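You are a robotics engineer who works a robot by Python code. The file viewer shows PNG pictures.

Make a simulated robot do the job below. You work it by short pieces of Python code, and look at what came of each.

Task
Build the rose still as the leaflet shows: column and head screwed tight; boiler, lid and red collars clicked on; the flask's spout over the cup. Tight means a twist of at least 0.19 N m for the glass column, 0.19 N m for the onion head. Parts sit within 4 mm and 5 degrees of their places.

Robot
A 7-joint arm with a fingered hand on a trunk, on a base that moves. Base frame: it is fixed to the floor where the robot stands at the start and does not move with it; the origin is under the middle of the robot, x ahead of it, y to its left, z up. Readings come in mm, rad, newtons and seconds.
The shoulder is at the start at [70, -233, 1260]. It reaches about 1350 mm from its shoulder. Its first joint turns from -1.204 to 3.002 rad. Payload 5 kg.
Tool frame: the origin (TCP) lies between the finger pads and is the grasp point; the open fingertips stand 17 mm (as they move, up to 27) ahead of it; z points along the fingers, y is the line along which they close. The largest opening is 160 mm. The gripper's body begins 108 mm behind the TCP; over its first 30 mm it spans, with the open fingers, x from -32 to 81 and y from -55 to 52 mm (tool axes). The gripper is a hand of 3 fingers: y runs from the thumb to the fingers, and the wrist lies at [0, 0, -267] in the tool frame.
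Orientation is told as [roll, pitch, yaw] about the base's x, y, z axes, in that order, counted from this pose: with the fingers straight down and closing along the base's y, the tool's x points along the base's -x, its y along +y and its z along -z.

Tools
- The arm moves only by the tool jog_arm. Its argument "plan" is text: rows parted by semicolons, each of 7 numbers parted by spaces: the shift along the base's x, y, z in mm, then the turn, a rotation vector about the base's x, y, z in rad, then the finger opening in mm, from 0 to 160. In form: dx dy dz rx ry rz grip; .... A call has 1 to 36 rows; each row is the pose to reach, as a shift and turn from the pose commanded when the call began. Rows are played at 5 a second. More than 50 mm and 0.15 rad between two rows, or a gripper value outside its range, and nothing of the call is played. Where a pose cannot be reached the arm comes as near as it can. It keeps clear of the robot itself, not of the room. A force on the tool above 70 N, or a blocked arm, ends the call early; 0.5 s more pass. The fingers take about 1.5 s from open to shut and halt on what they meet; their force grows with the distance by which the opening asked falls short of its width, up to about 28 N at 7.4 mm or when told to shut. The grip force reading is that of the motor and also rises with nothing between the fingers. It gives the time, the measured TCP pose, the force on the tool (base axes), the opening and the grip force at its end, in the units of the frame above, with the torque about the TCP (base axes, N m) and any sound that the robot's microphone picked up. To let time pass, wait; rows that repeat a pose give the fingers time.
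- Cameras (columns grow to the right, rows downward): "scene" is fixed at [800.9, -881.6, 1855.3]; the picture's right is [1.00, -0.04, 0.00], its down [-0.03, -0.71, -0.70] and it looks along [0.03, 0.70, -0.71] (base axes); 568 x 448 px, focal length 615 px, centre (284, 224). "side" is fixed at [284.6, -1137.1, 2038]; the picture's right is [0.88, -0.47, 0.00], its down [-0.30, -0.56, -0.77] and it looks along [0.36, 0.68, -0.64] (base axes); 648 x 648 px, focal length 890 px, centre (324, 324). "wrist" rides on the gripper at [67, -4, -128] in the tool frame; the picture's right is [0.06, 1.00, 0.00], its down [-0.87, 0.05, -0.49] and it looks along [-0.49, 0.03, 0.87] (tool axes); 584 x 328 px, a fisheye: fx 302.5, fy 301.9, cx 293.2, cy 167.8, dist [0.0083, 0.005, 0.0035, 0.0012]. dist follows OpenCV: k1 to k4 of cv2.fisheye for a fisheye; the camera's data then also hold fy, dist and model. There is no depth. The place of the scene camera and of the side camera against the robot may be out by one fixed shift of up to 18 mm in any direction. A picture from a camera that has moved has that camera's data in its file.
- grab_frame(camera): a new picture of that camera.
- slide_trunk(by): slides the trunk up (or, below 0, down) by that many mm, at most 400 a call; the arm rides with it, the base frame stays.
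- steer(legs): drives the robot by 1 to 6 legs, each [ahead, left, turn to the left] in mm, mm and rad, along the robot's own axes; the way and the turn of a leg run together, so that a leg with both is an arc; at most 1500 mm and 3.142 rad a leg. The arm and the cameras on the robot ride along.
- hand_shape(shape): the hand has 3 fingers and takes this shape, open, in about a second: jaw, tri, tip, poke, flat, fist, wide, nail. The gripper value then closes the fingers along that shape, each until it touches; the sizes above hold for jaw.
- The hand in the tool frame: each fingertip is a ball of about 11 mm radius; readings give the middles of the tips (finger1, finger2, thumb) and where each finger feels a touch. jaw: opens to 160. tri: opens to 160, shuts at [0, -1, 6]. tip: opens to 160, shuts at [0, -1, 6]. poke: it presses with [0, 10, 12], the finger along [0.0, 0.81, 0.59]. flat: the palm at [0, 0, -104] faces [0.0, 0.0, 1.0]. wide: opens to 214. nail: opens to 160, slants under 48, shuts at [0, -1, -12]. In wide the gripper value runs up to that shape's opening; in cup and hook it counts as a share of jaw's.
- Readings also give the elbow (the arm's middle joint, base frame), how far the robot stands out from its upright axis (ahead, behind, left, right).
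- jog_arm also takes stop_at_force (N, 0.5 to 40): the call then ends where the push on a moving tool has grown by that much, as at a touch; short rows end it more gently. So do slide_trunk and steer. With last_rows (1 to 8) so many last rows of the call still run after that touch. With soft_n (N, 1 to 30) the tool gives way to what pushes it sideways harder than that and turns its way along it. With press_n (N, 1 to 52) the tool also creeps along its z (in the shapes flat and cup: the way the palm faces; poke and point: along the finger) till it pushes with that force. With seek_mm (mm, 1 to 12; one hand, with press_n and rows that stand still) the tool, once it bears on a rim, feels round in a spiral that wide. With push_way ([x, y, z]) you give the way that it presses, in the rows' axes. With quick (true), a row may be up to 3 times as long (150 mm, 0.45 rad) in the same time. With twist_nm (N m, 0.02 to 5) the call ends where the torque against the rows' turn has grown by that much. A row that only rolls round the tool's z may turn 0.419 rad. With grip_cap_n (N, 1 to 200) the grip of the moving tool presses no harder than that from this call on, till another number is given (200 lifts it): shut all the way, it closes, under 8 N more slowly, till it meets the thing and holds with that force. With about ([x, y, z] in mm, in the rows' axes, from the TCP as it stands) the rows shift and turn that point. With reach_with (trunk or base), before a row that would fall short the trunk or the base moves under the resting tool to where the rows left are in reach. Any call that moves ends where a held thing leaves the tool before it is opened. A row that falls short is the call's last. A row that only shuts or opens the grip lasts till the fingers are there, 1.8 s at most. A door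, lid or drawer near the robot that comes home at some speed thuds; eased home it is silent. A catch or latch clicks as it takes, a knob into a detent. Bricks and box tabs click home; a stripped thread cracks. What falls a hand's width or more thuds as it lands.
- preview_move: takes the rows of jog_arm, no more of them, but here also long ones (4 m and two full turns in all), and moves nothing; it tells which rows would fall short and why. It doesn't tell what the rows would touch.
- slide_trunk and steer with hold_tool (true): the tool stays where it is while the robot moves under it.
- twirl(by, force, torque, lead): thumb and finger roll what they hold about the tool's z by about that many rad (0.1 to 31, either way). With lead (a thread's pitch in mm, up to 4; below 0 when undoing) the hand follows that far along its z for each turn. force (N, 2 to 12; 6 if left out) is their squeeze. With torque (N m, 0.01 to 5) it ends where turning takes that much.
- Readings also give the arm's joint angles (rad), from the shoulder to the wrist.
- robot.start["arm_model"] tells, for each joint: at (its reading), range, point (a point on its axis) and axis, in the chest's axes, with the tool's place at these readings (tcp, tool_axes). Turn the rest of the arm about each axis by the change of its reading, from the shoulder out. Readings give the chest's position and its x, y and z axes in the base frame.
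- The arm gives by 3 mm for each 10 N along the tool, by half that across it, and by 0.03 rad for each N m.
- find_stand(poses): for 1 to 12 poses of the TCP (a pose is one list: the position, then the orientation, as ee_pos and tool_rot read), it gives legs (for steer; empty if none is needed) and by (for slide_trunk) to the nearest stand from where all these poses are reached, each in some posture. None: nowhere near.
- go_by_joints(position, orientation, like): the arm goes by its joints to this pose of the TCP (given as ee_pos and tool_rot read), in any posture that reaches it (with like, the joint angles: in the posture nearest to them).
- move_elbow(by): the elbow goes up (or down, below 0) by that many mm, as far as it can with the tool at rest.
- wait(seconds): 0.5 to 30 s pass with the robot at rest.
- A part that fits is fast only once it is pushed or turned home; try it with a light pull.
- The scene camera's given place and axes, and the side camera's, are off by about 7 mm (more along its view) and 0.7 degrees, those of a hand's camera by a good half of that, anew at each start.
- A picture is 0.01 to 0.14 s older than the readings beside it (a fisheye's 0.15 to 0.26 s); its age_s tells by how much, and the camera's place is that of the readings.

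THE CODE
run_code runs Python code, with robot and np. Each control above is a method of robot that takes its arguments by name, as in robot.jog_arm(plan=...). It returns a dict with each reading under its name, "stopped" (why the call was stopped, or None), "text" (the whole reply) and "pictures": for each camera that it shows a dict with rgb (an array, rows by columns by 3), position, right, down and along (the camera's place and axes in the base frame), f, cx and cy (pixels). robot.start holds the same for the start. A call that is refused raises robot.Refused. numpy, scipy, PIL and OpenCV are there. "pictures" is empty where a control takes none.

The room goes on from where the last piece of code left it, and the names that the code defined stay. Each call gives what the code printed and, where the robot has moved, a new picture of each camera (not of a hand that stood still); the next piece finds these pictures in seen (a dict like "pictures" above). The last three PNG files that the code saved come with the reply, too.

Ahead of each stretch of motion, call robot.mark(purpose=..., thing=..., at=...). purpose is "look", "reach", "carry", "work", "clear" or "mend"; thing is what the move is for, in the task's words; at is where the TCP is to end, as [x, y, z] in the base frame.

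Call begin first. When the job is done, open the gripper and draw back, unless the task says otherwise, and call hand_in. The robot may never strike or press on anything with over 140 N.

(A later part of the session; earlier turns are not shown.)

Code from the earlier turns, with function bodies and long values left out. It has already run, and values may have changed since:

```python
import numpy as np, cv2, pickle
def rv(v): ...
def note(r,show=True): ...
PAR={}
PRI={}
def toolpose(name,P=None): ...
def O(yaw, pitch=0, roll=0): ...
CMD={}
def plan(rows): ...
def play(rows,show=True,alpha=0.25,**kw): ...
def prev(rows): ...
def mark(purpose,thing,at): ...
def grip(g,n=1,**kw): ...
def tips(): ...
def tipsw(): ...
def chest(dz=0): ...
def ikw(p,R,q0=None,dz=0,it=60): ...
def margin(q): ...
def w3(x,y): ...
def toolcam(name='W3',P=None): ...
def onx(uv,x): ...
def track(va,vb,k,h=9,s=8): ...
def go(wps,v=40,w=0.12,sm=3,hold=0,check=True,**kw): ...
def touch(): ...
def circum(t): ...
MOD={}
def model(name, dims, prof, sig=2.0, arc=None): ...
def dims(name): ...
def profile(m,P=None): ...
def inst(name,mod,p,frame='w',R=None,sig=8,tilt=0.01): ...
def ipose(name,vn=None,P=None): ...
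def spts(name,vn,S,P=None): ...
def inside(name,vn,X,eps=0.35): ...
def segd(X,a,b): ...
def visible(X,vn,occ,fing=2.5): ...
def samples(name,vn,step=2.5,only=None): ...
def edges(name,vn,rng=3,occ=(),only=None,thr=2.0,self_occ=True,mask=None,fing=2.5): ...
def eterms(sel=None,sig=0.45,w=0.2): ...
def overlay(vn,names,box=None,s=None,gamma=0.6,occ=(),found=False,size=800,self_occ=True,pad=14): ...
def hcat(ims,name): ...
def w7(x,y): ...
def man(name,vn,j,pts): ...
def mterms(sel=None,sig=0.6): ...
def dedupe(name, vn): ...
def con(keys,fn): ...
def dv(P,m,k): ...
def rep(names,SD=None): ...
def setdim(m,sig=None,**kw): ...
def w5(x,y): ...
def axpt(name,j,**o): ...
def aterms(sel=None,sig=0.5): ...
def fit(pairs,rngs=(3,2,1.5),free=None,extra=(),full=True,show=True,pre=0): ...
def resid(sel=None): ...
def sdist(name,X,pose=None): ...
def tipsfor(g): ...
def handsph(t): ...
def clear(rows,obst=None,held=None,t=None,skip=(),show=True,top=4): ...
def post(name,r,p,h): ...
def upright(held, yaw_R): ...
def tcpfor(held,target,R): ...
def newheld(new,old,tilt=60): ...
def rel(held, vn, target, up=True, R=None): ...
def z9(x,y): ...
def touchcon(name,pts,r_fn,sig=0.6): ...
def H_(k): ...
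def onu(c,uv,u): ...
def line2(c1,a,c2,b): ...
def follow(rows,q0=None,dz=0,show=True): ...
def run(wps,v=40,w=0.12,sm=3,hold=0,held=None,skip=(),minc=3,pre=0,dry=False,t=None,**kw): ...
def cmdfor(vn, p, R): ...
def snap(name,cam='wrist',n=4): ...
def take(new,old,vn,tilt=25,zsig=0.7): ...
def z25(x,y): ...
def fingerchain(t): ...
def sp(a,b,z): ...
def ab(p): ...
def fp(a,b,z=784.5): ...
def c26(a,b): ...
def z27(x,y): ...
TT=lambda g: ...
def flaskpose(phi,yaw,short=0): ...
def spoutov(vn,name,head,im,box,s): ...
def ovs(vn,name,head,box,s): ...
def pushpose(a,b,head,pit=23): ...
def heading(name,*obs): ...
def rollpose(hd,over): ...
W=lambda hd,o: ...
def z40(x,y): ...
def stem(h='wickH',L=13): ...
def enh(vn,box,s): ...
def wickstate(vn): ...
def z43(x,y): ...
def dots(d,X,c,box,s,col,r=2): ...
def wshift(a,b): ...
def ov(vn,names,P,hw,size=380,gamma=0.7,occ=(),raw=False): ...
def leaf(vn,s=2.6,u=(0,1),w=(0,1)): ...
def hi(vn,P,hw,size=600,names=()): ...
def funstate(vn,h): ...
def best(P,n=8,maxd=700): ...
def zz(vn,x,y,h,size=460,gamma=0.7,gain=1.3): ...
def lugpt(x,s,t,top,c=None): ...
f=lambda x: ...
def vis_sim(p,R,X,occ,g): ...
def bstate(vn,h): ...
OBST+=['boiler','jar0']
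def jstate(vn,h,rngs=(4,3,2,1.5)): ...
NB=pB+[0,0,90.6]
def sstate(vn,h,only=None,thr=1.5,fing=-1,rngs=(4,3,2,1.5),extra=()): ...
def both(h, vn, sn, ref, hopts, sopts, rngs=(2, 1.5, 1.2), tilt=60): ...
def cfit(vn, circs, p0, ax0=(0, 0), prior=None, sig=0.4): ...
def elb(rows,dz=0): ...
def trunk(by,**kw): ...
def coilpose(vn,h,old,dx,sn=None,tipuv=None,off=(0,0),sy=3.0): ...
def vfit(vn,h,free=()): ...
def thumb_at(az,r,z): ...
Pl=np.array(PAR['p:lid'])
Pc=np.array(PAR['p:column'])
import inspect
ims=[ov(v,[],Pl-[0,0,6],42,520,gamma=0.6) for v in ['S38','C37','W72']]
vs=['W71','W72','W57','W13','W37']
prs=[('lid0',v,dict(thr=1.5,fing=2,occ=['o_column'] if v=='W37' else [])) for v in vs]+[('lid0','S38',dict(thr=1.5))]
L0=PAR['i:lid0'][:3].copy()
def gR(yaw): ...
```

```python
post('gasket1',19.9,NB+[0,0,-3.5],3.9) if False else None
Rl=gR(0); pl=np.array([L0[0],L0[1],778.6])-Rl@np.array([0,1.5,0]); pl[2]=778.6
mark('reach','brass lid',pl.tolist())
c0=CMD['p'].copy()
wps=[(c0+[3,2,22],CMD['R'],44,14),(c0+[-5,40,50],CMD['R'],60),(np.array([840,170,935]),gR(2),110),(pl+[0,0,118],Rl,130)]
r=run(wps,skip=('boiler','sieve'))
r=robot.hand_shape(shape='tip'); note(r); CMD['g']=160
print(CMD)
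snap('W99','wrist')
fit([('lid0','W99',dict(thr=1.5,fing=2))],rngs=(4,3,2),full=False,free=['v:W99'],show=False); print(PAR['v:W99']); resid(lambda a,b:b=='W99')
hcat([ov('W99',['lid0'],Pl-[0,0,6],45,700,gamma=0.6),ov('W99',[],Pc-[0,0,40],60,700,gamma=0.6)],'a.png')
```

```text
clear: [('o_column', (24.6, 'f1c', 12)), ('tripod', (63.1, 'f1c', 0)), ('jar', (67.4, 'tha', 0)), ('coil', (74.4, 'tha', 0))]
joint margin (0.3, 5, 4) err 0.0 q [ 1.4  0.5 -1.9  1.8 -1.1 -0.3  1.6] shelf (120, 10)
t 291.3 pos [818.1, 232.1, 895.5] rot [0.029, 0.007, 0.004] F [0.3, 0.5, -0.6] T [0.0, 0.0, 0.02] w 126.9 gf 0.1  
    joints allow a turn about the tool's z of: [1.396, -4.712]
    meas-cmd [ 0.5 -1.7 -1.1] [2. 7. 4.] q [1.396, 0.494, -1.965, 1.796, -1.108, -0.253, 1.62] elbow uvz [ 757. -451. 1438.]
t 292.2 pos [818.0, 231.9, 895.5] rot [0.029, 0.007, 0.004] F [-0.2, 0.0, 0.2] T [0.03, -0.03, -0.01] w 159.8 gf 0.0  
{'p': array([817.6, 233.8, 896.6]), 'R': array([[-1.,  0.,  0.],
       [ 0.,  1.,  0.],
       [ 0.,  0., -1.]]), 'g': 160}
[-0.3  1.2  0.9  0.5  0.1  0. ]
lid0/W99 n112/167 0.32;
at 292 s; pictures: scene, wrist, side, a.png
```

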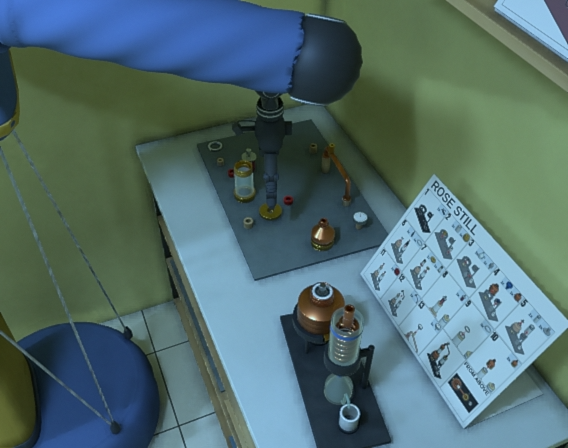

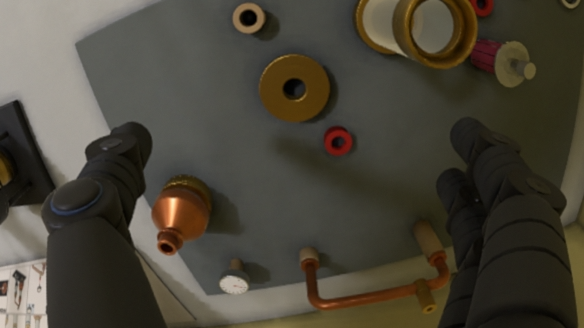

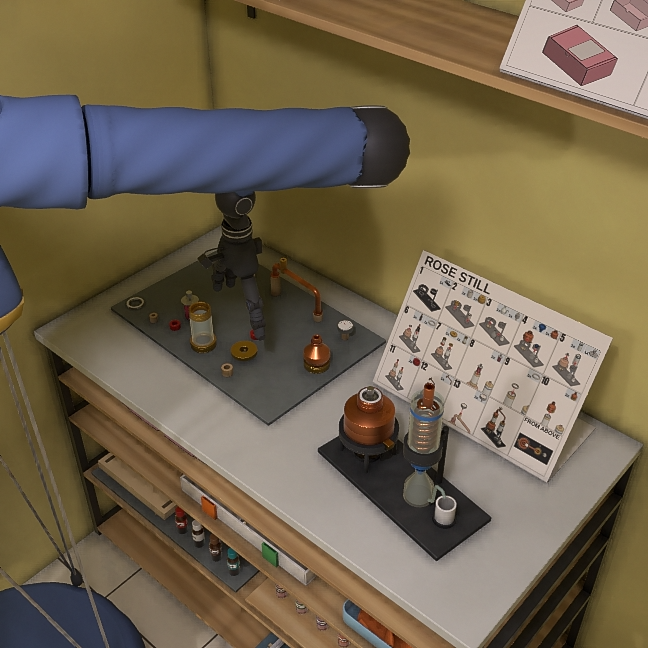

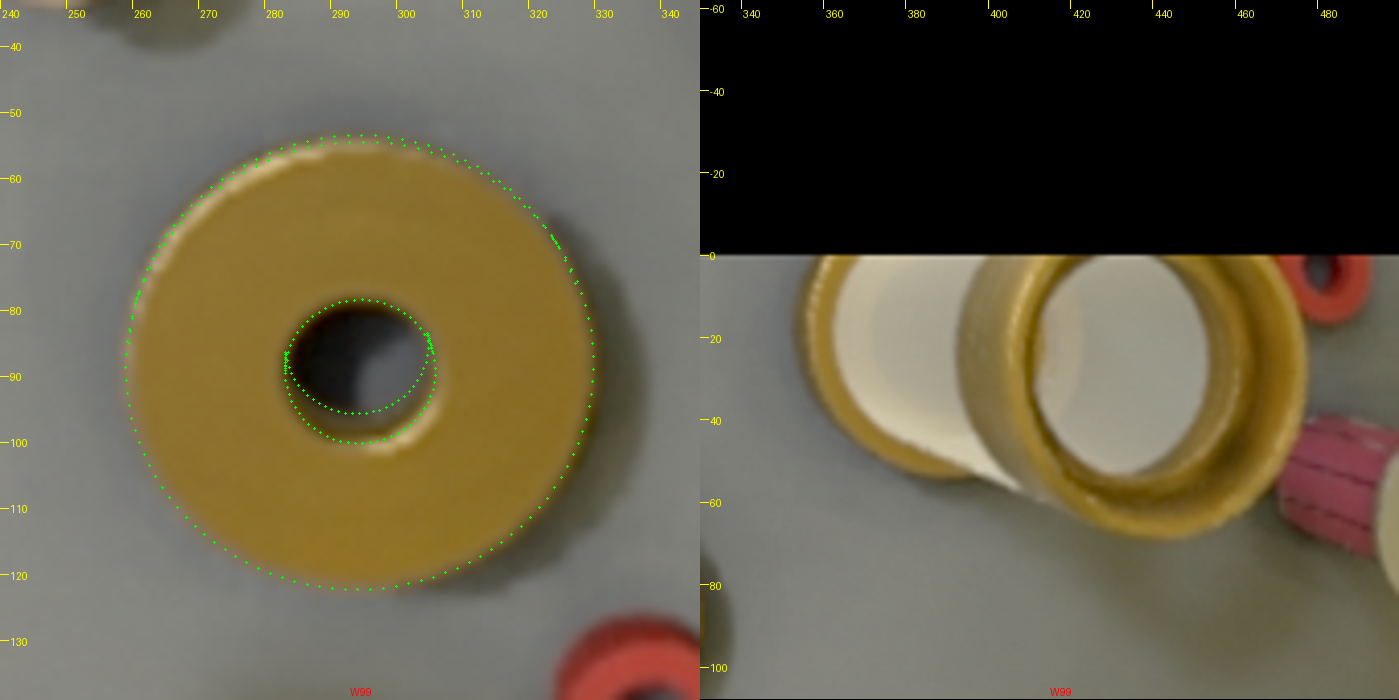

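```python
pl[2]=778.0
c,cR=cmdfor('W99',pl,Rl); print(c)
wps=[(c+[0,0,95],cR,120,20),(c+[0,0,55],cR,78,25),(c+[0,0,8],cR,72,20)]
r=run(wps,skip=('o_lid',),hold=1)
r=go([(c,cR,72,4)],sm=1,check=False,stop_at_force=3)
snap('W100','wrist')
fit([('lid0','W100',dict(thr=1.5,fing=2))],rngs=(4,3,2),full=False,free=['v:W100'],show=False); print(PAR['v:W100']); resid(lambda a,b:b=='W100')
tp,tR=toolpose('W100'); print(tp, tR.T@(L0+[0,0,11]-tp), tips())
hcat([ov('W100',['lid0'],Pl-[0,0,6],45,800,gamma=0.6)],'a.png')
```

```text
[817.4 233.6 778.7]
clear: [('floor', (6.5, 'thc', 8)), ('o_column', (8.8, 'f1a', 5)), ('col2', (11.2, 'f2c', 7)), ('funholder', (34.2, 'thc', 7))]
joint margin (0.33, 5, 0) err 0.0 q [ 1.1  0.5 -1.8  1.6 -1.1 -0.4  1.4] shelf (125, 0)
t 294.5 pos [816.4, 233.5, 786.4] rot [0.027, -0.003, -0.005] F [-0.1, -0.6, 0.3] T [-0.03, -0.01, -0.03] w 73.2 gf 0.0  
    joints allow a turn about the tool's z of: [1.571, -4.712]
    meas-cmd [-1.  -0.1 -0.3] [ 2.  4. -1.] q [1.269, 0.445, -2.016, 1.639, -0.983, -0.316, 1.517] elbow uvz [ 750. -428. 1374.]
t 295.7 pos [818.5, 232.5, 779.1] rot [0.021, -0.003, -0.004] F [-0.2, -1.4, 1.7] T [-0.1, 0.03, -0.02] w 72.1 gf 0.2 STOP: stopped in row 2: the force on the tool changed by as much as was asked; the commanded pose now lies on the row's line, as far along as the tool got
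    touch: [-, -, [3.6, -53.6, 18.3]] | joints allow a turn about the tool's z of: [1.745, -4.712] | stopped in row 2: the force on the tool changed by as much as was asked; the commanded pose now lies on the row's line, as far along as the tool got
    meas-cmd [ 1.1 -1.1  0.4] [-4.  4. -0.] q [1.26, 0.442, -2.018, 1.625, -0.979, -0.318, 1.51] elbow uvz [ 750. -425. 1368.]
[-0.6  0.4 -0.3  0.1 -0.   0. ]
lid0/W100 n190/235 0.36; 
[817.4 233.  778.6] [-0.2  2.1  7.3] [[ 14.9  46.2   6.3]
 [-15.6  46.    5. ]
 [ -0.4 -48.1   5.1]]
at 296 s; pictures: scene, wrist, side, a.png
```

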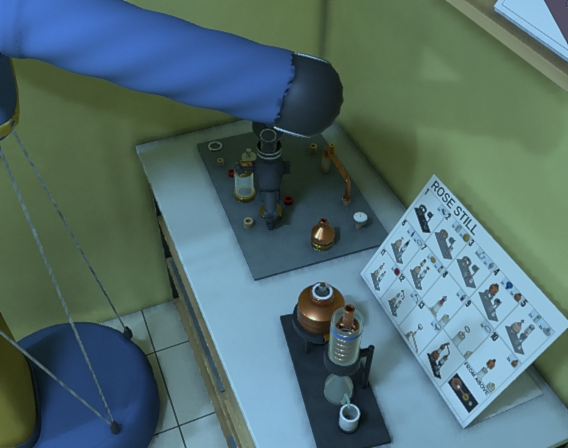

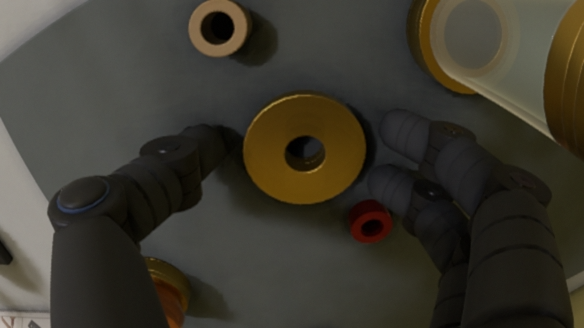

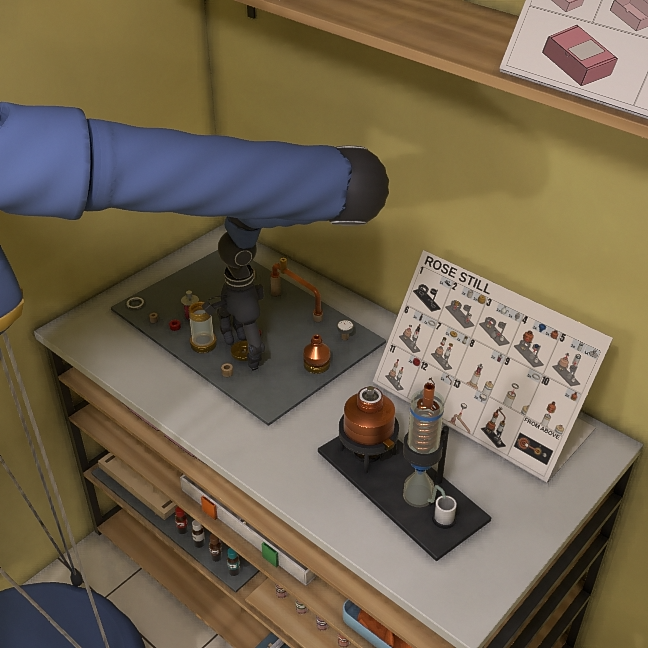

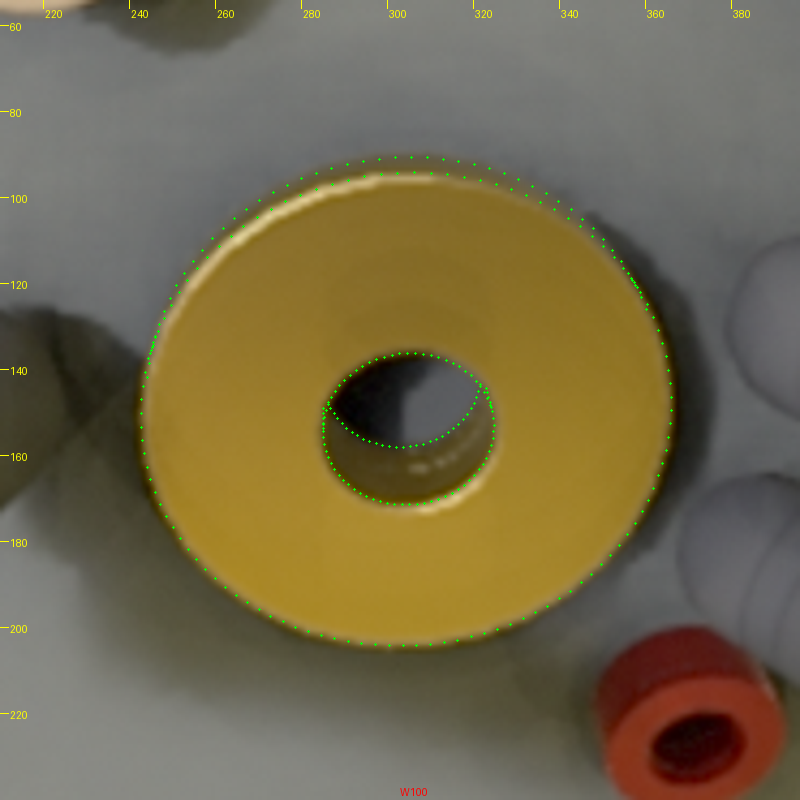

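```python
r=grip(0,grip_cap_n=14)
print(tips(),touch())
mark('carry','brass lid',[936.6,-278.2,1016])
p0=CMD['p'].copy()
r=go([(p0+[0,0,30],CMD['R'],0,10)],check=False)
print(tips(),touch())
snap('W101','wrist')
take('lidH','lid0','W100',tilt=50,zsig=1.5)
fit([('lidH','W101',dict(thr=1.5,fing=0))],rngs=(5,4,3,2,1.5),full=False,free=['i:lidH'],show=False); print(PAR['i:lidH']); resid(lambda a,b:b=='W101')
P,Rq=ipose('lidH','W101'); print(P,Rq[:2,2]*1000)
hcat([ov('W101',['lidH'],P+[0,0,8],45,800,gamma=0.6)],'a.png')
```

```text
t 297.6 pos [818.7, 233.0, 779.1] rot [0.022, -0.003, -0.004] F [0.0, -0.4, 2.2] T [-0.07, 0.02, -0.03] w 48.4 gf 13.7  
    mean force: [-0.18, -0.55, 1.5] | touch: [[11.4, 28.5, 5.8], [-12.2, 26.2, 5.7], [1.4, -28.7, 5.6]] | joints allow a turn about the tool's z of: [1.745, -4.712]
    meas-cmd [0.2 0.5 0. ] [ 1. -0.  0.] q [1.26, 0.442, -2.016, 1.625, -0.979, -0.318, 1.508] elbow uvz [ 750. -425. 1368.]
[[ 14.8  35.    6.4]
 [-14.9  34.3   6. ]
 [ -0.3 -36.4   4.7]] ['touch: [[11.4, 28.5, 5.8], [-12.2, 26.2, 5.7], [1.4, -28.7, 5.6]]']
t 298.9 pos [818.2, 231.7, 808.6] rot [0.026, -0.004, -0.004] F [-0.4, 0.5, -0.5] T [0.02, -0.01, -0.01] w 48.6 gf 14.3  
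    touch: [[11.1, 27.3, 6.3], [-12.0, 25.8, 4.9], [1.1, -27.0, 5.8]] | joints allow a turn about the tool's z of: [1.571, -4.712]
    meas-cmd [-0.3 -0.8 -0.5] [ 5. -1.  0.] q [1.29, 0.461, -1.997, 1.676, -1.016, -0.314, 1.538] elbow uvz [ 752. -436. 1384.]
[[ 14.8  35.    6.4]
 [-14.9  34.3   6. ]
 [ -0.3 -36.4   4.7]] ['touch: [[11.1, 27.3, 6.3], [-12.0, 25.8, 4.9], [1.1, -27.0, 5.8]]']
[ 0.   0.8 18.2  0.5  2.7]
lidH/W101 n178/201 0.44; 
[818.4 233.3 790.5] [ 1.4 -3.9]
at 299 s; pictures: scene, wrist, side, a.png
```

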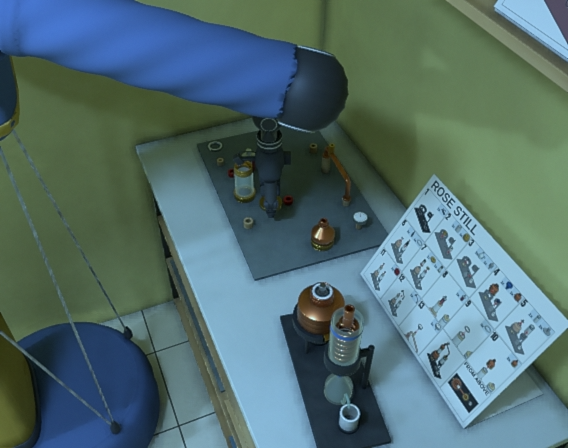

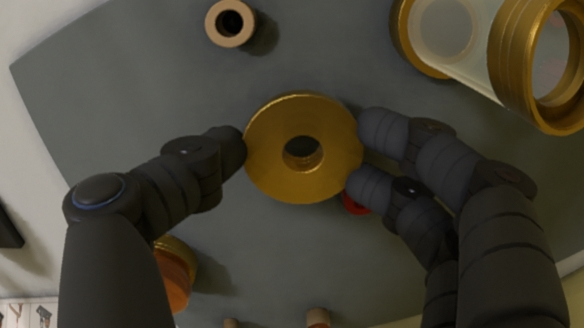

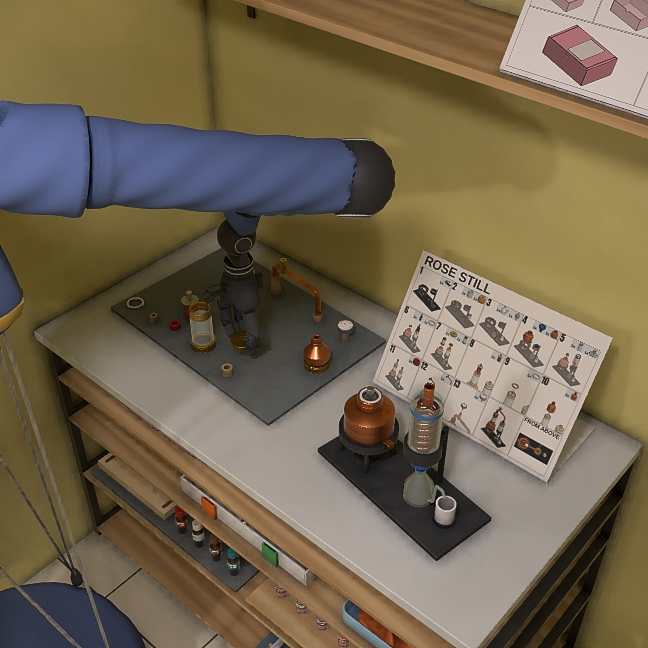

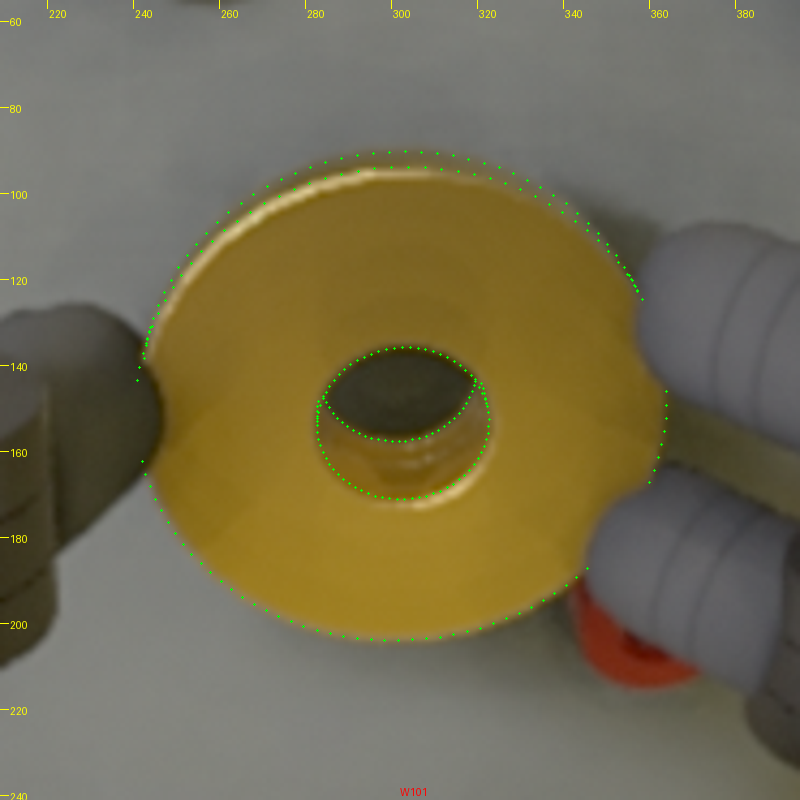

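```python
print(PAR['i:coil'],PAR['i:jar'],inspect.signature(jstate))
pc,Rc_=ipose('coil','W89'); CT=pc+Rc_[:,2]*147.2; print(CT)
pj,Rj=ipose('jar','W89'); JT=pj+Rj[:,2]*119.9; print(JT)
Rh=upright('lidH',gR(4)); ph=tcpfor('lidH',CT+[0,0,9],Rh); print(ph,Rh.round(3))
wps=[(CMD['p']+[3,-8,70],CMD['R'],0),(np.array([860,90,990]),gR(1),0),(np.array([925,-210,1095]),Rh,0),(ph+[0,0,25],Rh,0),(ph,Rh,0,14)]
r=run(wps,hold=4,held='lidH',dry=True)
```

```text
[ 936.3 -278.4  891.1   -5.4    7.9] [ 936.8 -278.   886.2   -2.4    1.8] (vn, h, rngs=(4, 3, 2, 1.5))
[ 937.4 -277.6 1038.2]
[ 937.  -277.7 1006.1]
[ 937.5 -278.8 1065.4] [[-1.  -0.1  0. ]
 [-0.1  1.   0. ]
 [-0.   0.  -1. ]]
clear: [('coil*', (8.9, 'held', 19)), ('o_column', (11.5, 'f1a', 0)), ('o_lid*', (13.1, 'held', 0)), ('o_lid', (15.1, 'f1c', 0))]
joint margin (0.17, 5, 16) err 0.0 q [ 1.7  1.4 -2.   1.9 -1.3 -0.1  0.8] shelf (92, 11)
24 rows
at 299 s; pictures: none, as the robot has not moved
```

```python
OBST.remove('o_lid')
r=run(wps,hold=4,held='lidH')
snap('W102','wrist'); snap('S39','side',4); snap('C38','scene',4)
newheld('lidH2','lidH',tilt=40)
def lstate(vn,h,free=(),thr=1.5,extra=()):
    fit([(h,vn,dict(thr=thr,fing=0)),('tripod',vn,dict(thr=1.0,only=[1,2],occ=['boiler',h,'jar'])),('boiler',vn,dict(thr=1.5,only=[2,4,5],occ=[h,'jar'])),('holder',vn,dict(thr=1.0,only=[1,2],occ=['jar',h])),('cup',vn,dict(occ=['jar','holder',h])),('jar',vn,dict(thr=1.0,occ=[h,'holder'],only=[2,3,4]))]+list(extra),rngs=(4,3,2,1.5),full=False,free=['i:'+h,'v:'+vn]+list(free),show=False)
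    p,R=ipose(h,vn); print(vn,'in hand',PAR['i:'+h],'base',p.round(2).tolist(),'tilt',R[:2,2]*1000,PAR['v:'+vn]); resid(lambda a,b:b==vn); return p,R
p,R=lstate('W102','lidH2')
print(p-CT)
hcat([ov('W102',['lidH2','coil','jar'],p,50,900,gamma=0.7),ov('W102',[],p,50,900,gamma=0.7)],'a.png')
hcat([ov('S39',['lidH2','coil','jar'],p-[0,0,10],50,700,gamma=0.7),ov('C38',['lidH2','coil','jar'],p-[0,0,10],50,700,gamma=0.7)],'b.png')
```

```text
clear: [('coil*', (8.9, 'held', 19)), ('o_column', (11.5, 'f1a', 0)), ('coil', (24.4, 'f2c', 19)), ('col2', (26.9, 'f2c', 0))]
joint margin (0.17, 5, 16) err 0.0 q [ 1.7  1.4 -2.   1.9 -1.3 -0.1  0.8] shelf (92, 11)
t 303.8 pos [935.9, -278.5, 1065.6] rot [0.021, -0.001, 0.068] F [-0.5, 0.5, -0.6] T [0.02, 0.03, 0.02] w 48.1 gf 14.0  
    mean force: [0.0, 0.04, -0.42] | touch: [[10.7, 28.3, 6.7], [-12.1, 25.5, 5.9], [1.2, -26.8, 4.7]] | joints allow a turn about the tool's z of: [2.094, -3.665]
    meas-cmd [-1.6  0.3  0.2] [-1.  4. -2.] q [1.684, 1.375, -1.96, 1.885, -1.283, -0.058, 0.784] elbow uvz [ 402. -759. 1547.]
W102 in hand [-0.8  0.8 19.1 -6.8  5.4] base [937.49, -276.69, 1044.79] tilt [7.  7.5] [ 1.1  0.5 -1.   0.8  1.1 -0.3]
lidH2/W102 n163/197 0.65; tripod/W102 n83/111 0.38; boiler/W102 n144/165 0.58; holder/W102 n70/101 0.37; cup/W102 n79/105 0.39; jar/W102 n72/106 0.44; 
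[0.  0.9 6.5]
at 304 s; pictures: scene, wrist, side, a.png, b.png
```

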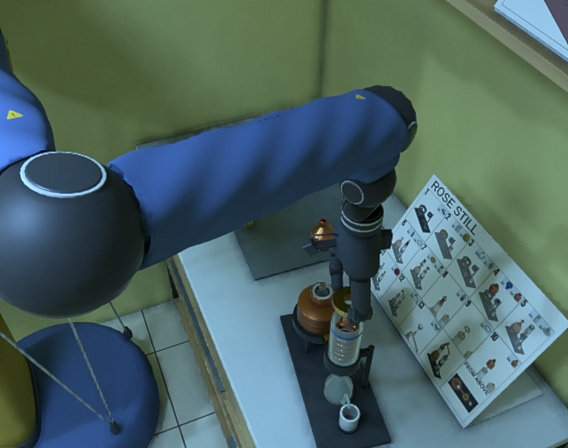

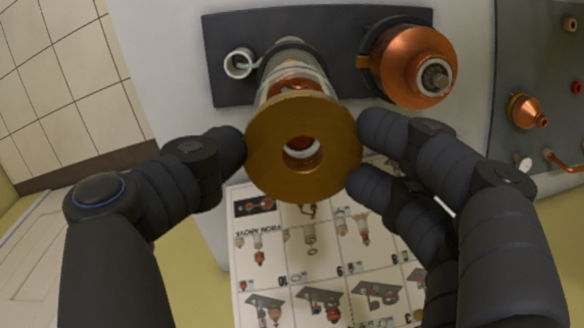

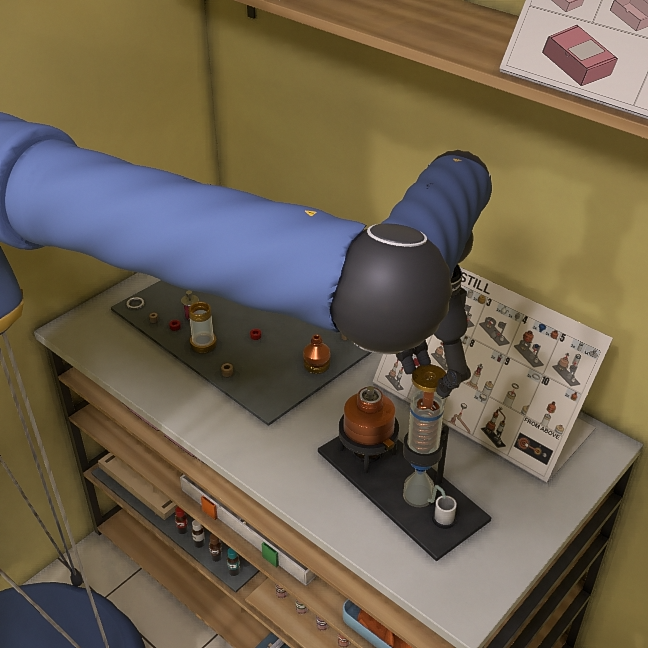

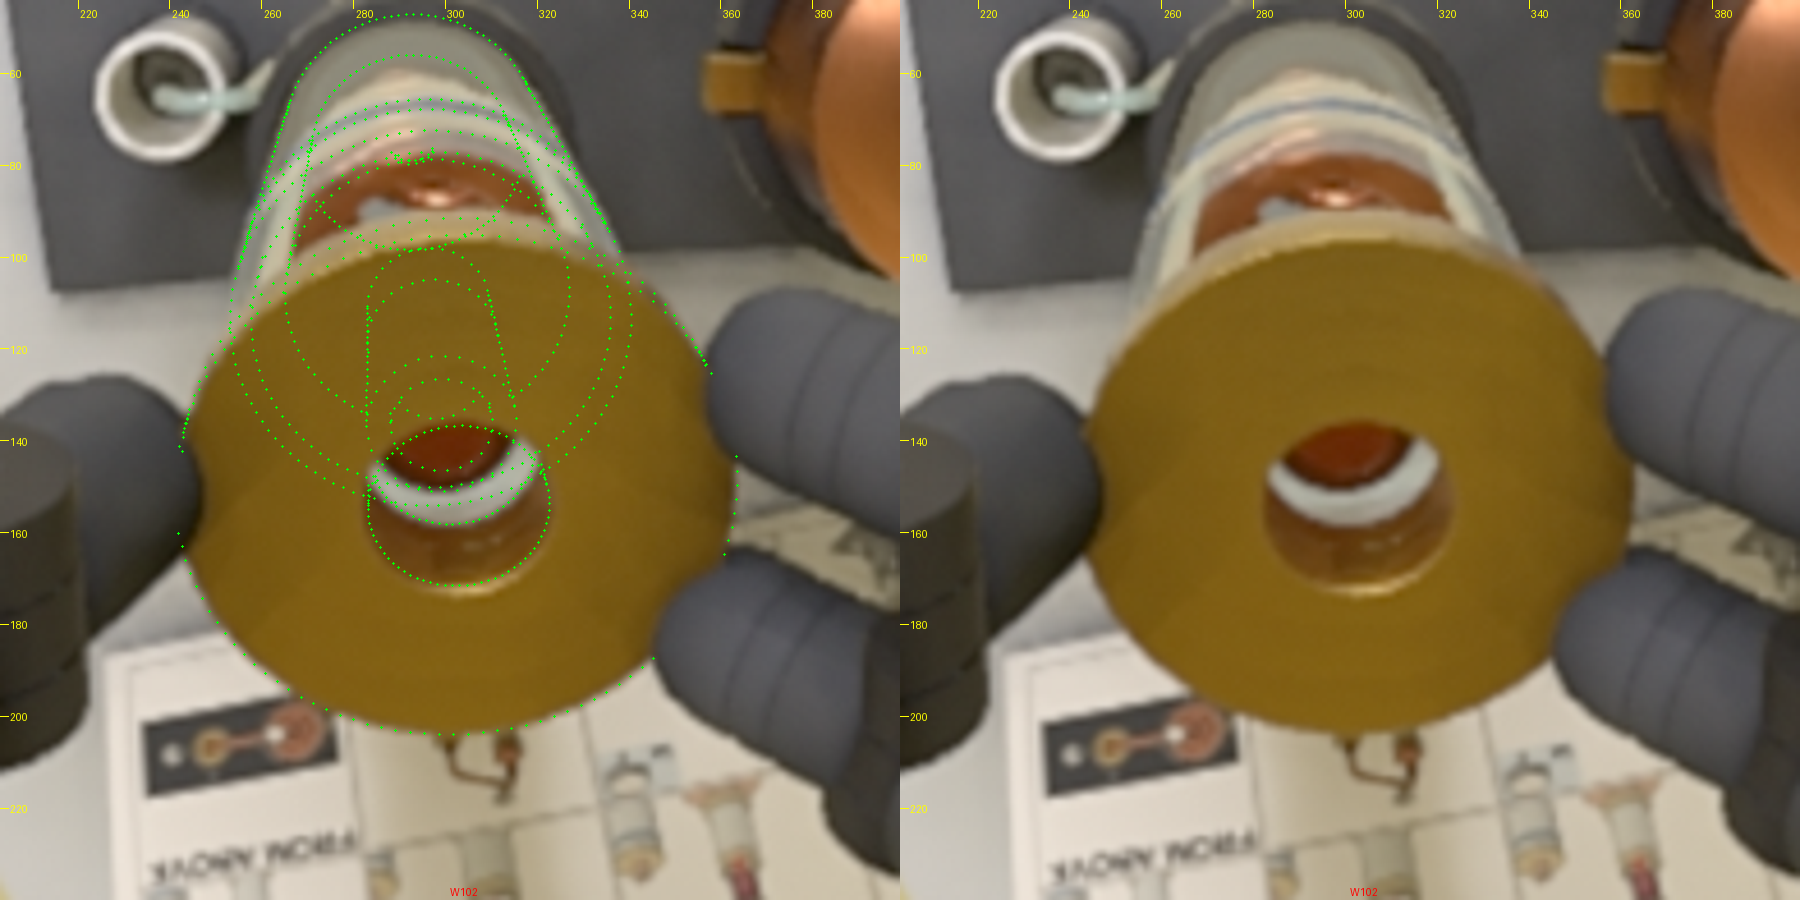

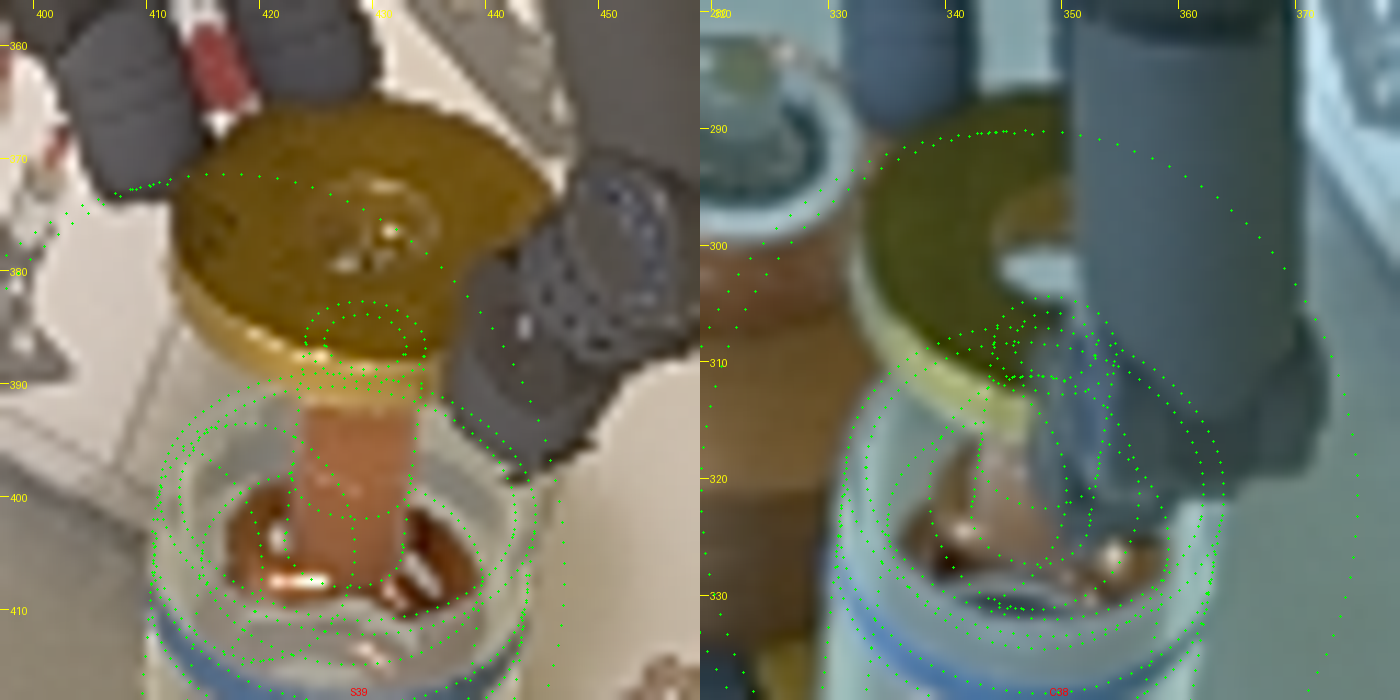

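```python
tp,tR=toolpose('W102')
c,cR=cmdfor('W102',tp+[0.3,-0.9,0],tR); cR=CMD['R']
r=go([(c+[0,0,-3],cR,0,3),(c+[0,0,-12],cR,0,3),(c+[-0.2,0,-36],cR,0,5)],sm=1,check=False,stop_at_force=3)
snap('W103','wrist'); snap('S40','side',4); snap('C39','scene',4)
newheld('lidH3','lidH2',tilt=40)
p,R=lstate('W103','lidH3')
print(p-JT)
hcat([ov('W103',['lidH3','coil','jar'],p,50,800,gamma=0.7),ov('S40',['coil','jar'],p,45,600,gamma=0.7),ov('C39',['coil','jar'],p,45,600,gamma=0.7)],'a.png')
```

```text
t 306.2 pos [936.0, -279.8, 1028.6] rot [0.021, -0.001, 0.068] F [1.1, 0.6, -1.0] T [0.0, 0.01, 0.0] w 48.1 gf 13.9  
    touch: [[10.0, 27.8, 6.1], [-11.8, 25.6, 6.7], [1.6, -27.8, 5.1]] | joints allow a turn about the tool's z of: [2.269, -3.665]
    meas-cmd [-1.6 -0.1 -0.8] [-1.  4. -2.] q [1.658, 1.356, -2.016, 1.859, -1.204, -0.075, 0.77] elbow uvz [ 409. -756. 1544.]
W103 in hand [ -0.6   0.8  18.9 -17.7   6. ] base [937.93, -277.86, 1008.04] tilt [ 8.3 19. ] [ 1.1  0.2 -1.5  0.6  1.7 -0.8]
lidH3/W103 n132/196 0.67; tripod/W103 n88/103 0.48; boiler/W103 n146/157 0.71; holder/W103 n85/115 0.40; cup/W103 n85/114 0.41; jar/W103 n69/96 0.42; 
[ 0.9 -0.1  1.9]
at 306 s; pictures: scene, wrist, side, a.png
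```

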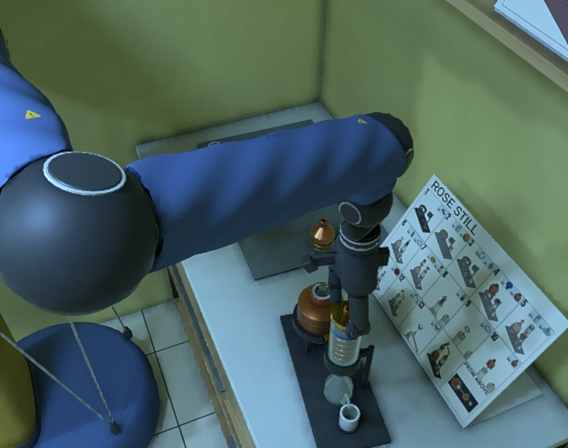

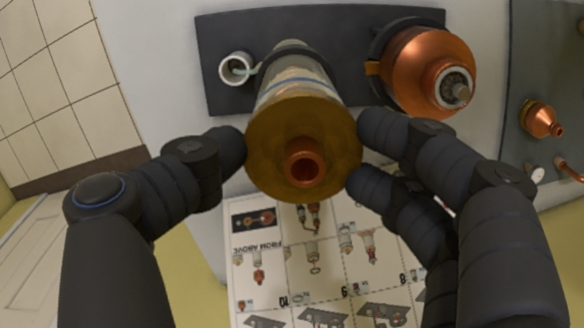

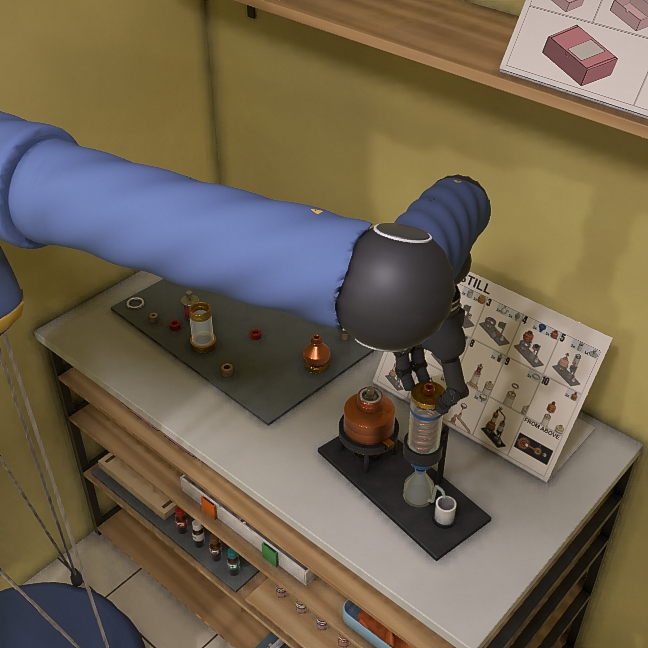

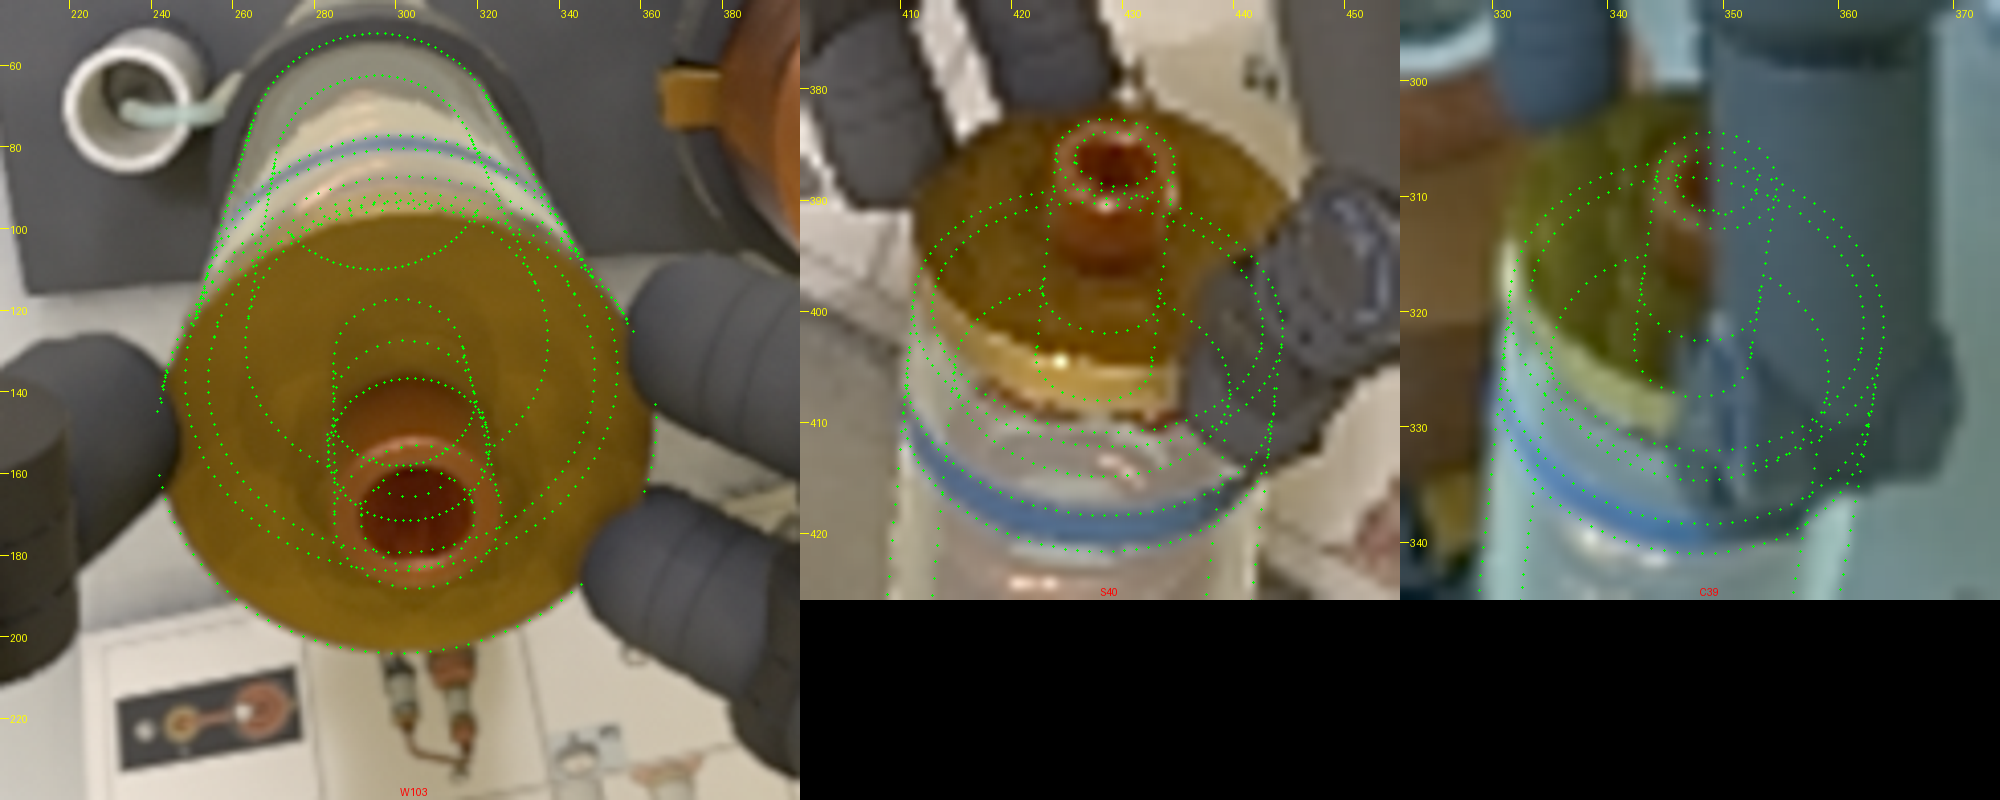

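```python
mark('work','brass lid',(CMD['p']+[0,0,-10]).tolist())
c=CMD['p']+[-0.5,0,0]
r=go([(c+[0,0,-2],cR,0,2),(c+[0,0,-17],cR,0,2)],sm=1,check=False,stop_at_force=10)
print([l for l in r['text'].split('\n') if 'heard' in l or 'sound' in l])
snap('W104','wrist'); snap('S41','side',4); snap('C40','scene',4)
newheld('lidH4','lidH3',tilt=40)
p,R=lstate('W104','lidH4')
print(p-JT,tips())
hcat([ov('W104',['lidH4','jar'],p,50,800,gamma=0.7),ov('S41',['coil','jar'],p,45,600,gamma=0.7),ov('C40',['coil','jar'],p,45,600,gamma=0.7)],'a.png')
```

```text
t 308.5 pos [935.6, -279.9, 1019.0] rot [0.021, -0.001, 0.068] F [0.8, 0.0, 2.1] T [-0.03, -0.02, 0.0] w 49.0 gf 14.0 STOP: stopped in row 9: the force on the tool changed by as much as was asked; the commanded pose now lies on the row's line, as far along as the tool got
    touch: [[10.1, 28.2, 5.5], [-12.9, 25.5, 6.0], [0.9, -26.9, 5.2]] | joints allow a turn about the tool's z of: [2.269, -3.665] | stopped in row 9: the force on the tool changed by as much as was asked; the commanded pose now lies on the row's line, as far along as the tool got
    meas-cmd [-1.5 -0.2  6.6] [-1.  4. -2.] q [1.639, 1.353, -2.012, 1.852, -1.189, -0.08, 0.766] elbow uvz [ 413. -754. 1541.]
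[]
W104 in hand [ -0.3   0.9  17.9 -15.9   7.5] base [937.52, -277.7, 999.95] tilt [ 9.1 15.9] [ 0.9  0.4 -1.   1.4  0.8 -0.8]
lidH4/W104 n127/194 0.76; tripod/W104 n84/102 0.44; boiler/W104 n145/161 0.63; holder/W104 n82/117 0.40; cup/W104 n85/117 0.47; jar/W104 n49/67 0.44; 
[ 0.5  0.  -6.2] [[ 14.2  33.3   6.5]
 [-14.9  34.3   6. ]
 [ -0.3 -36.4   4.7]]
at 309 s; pictures: scene, wrist, side, a.png
```

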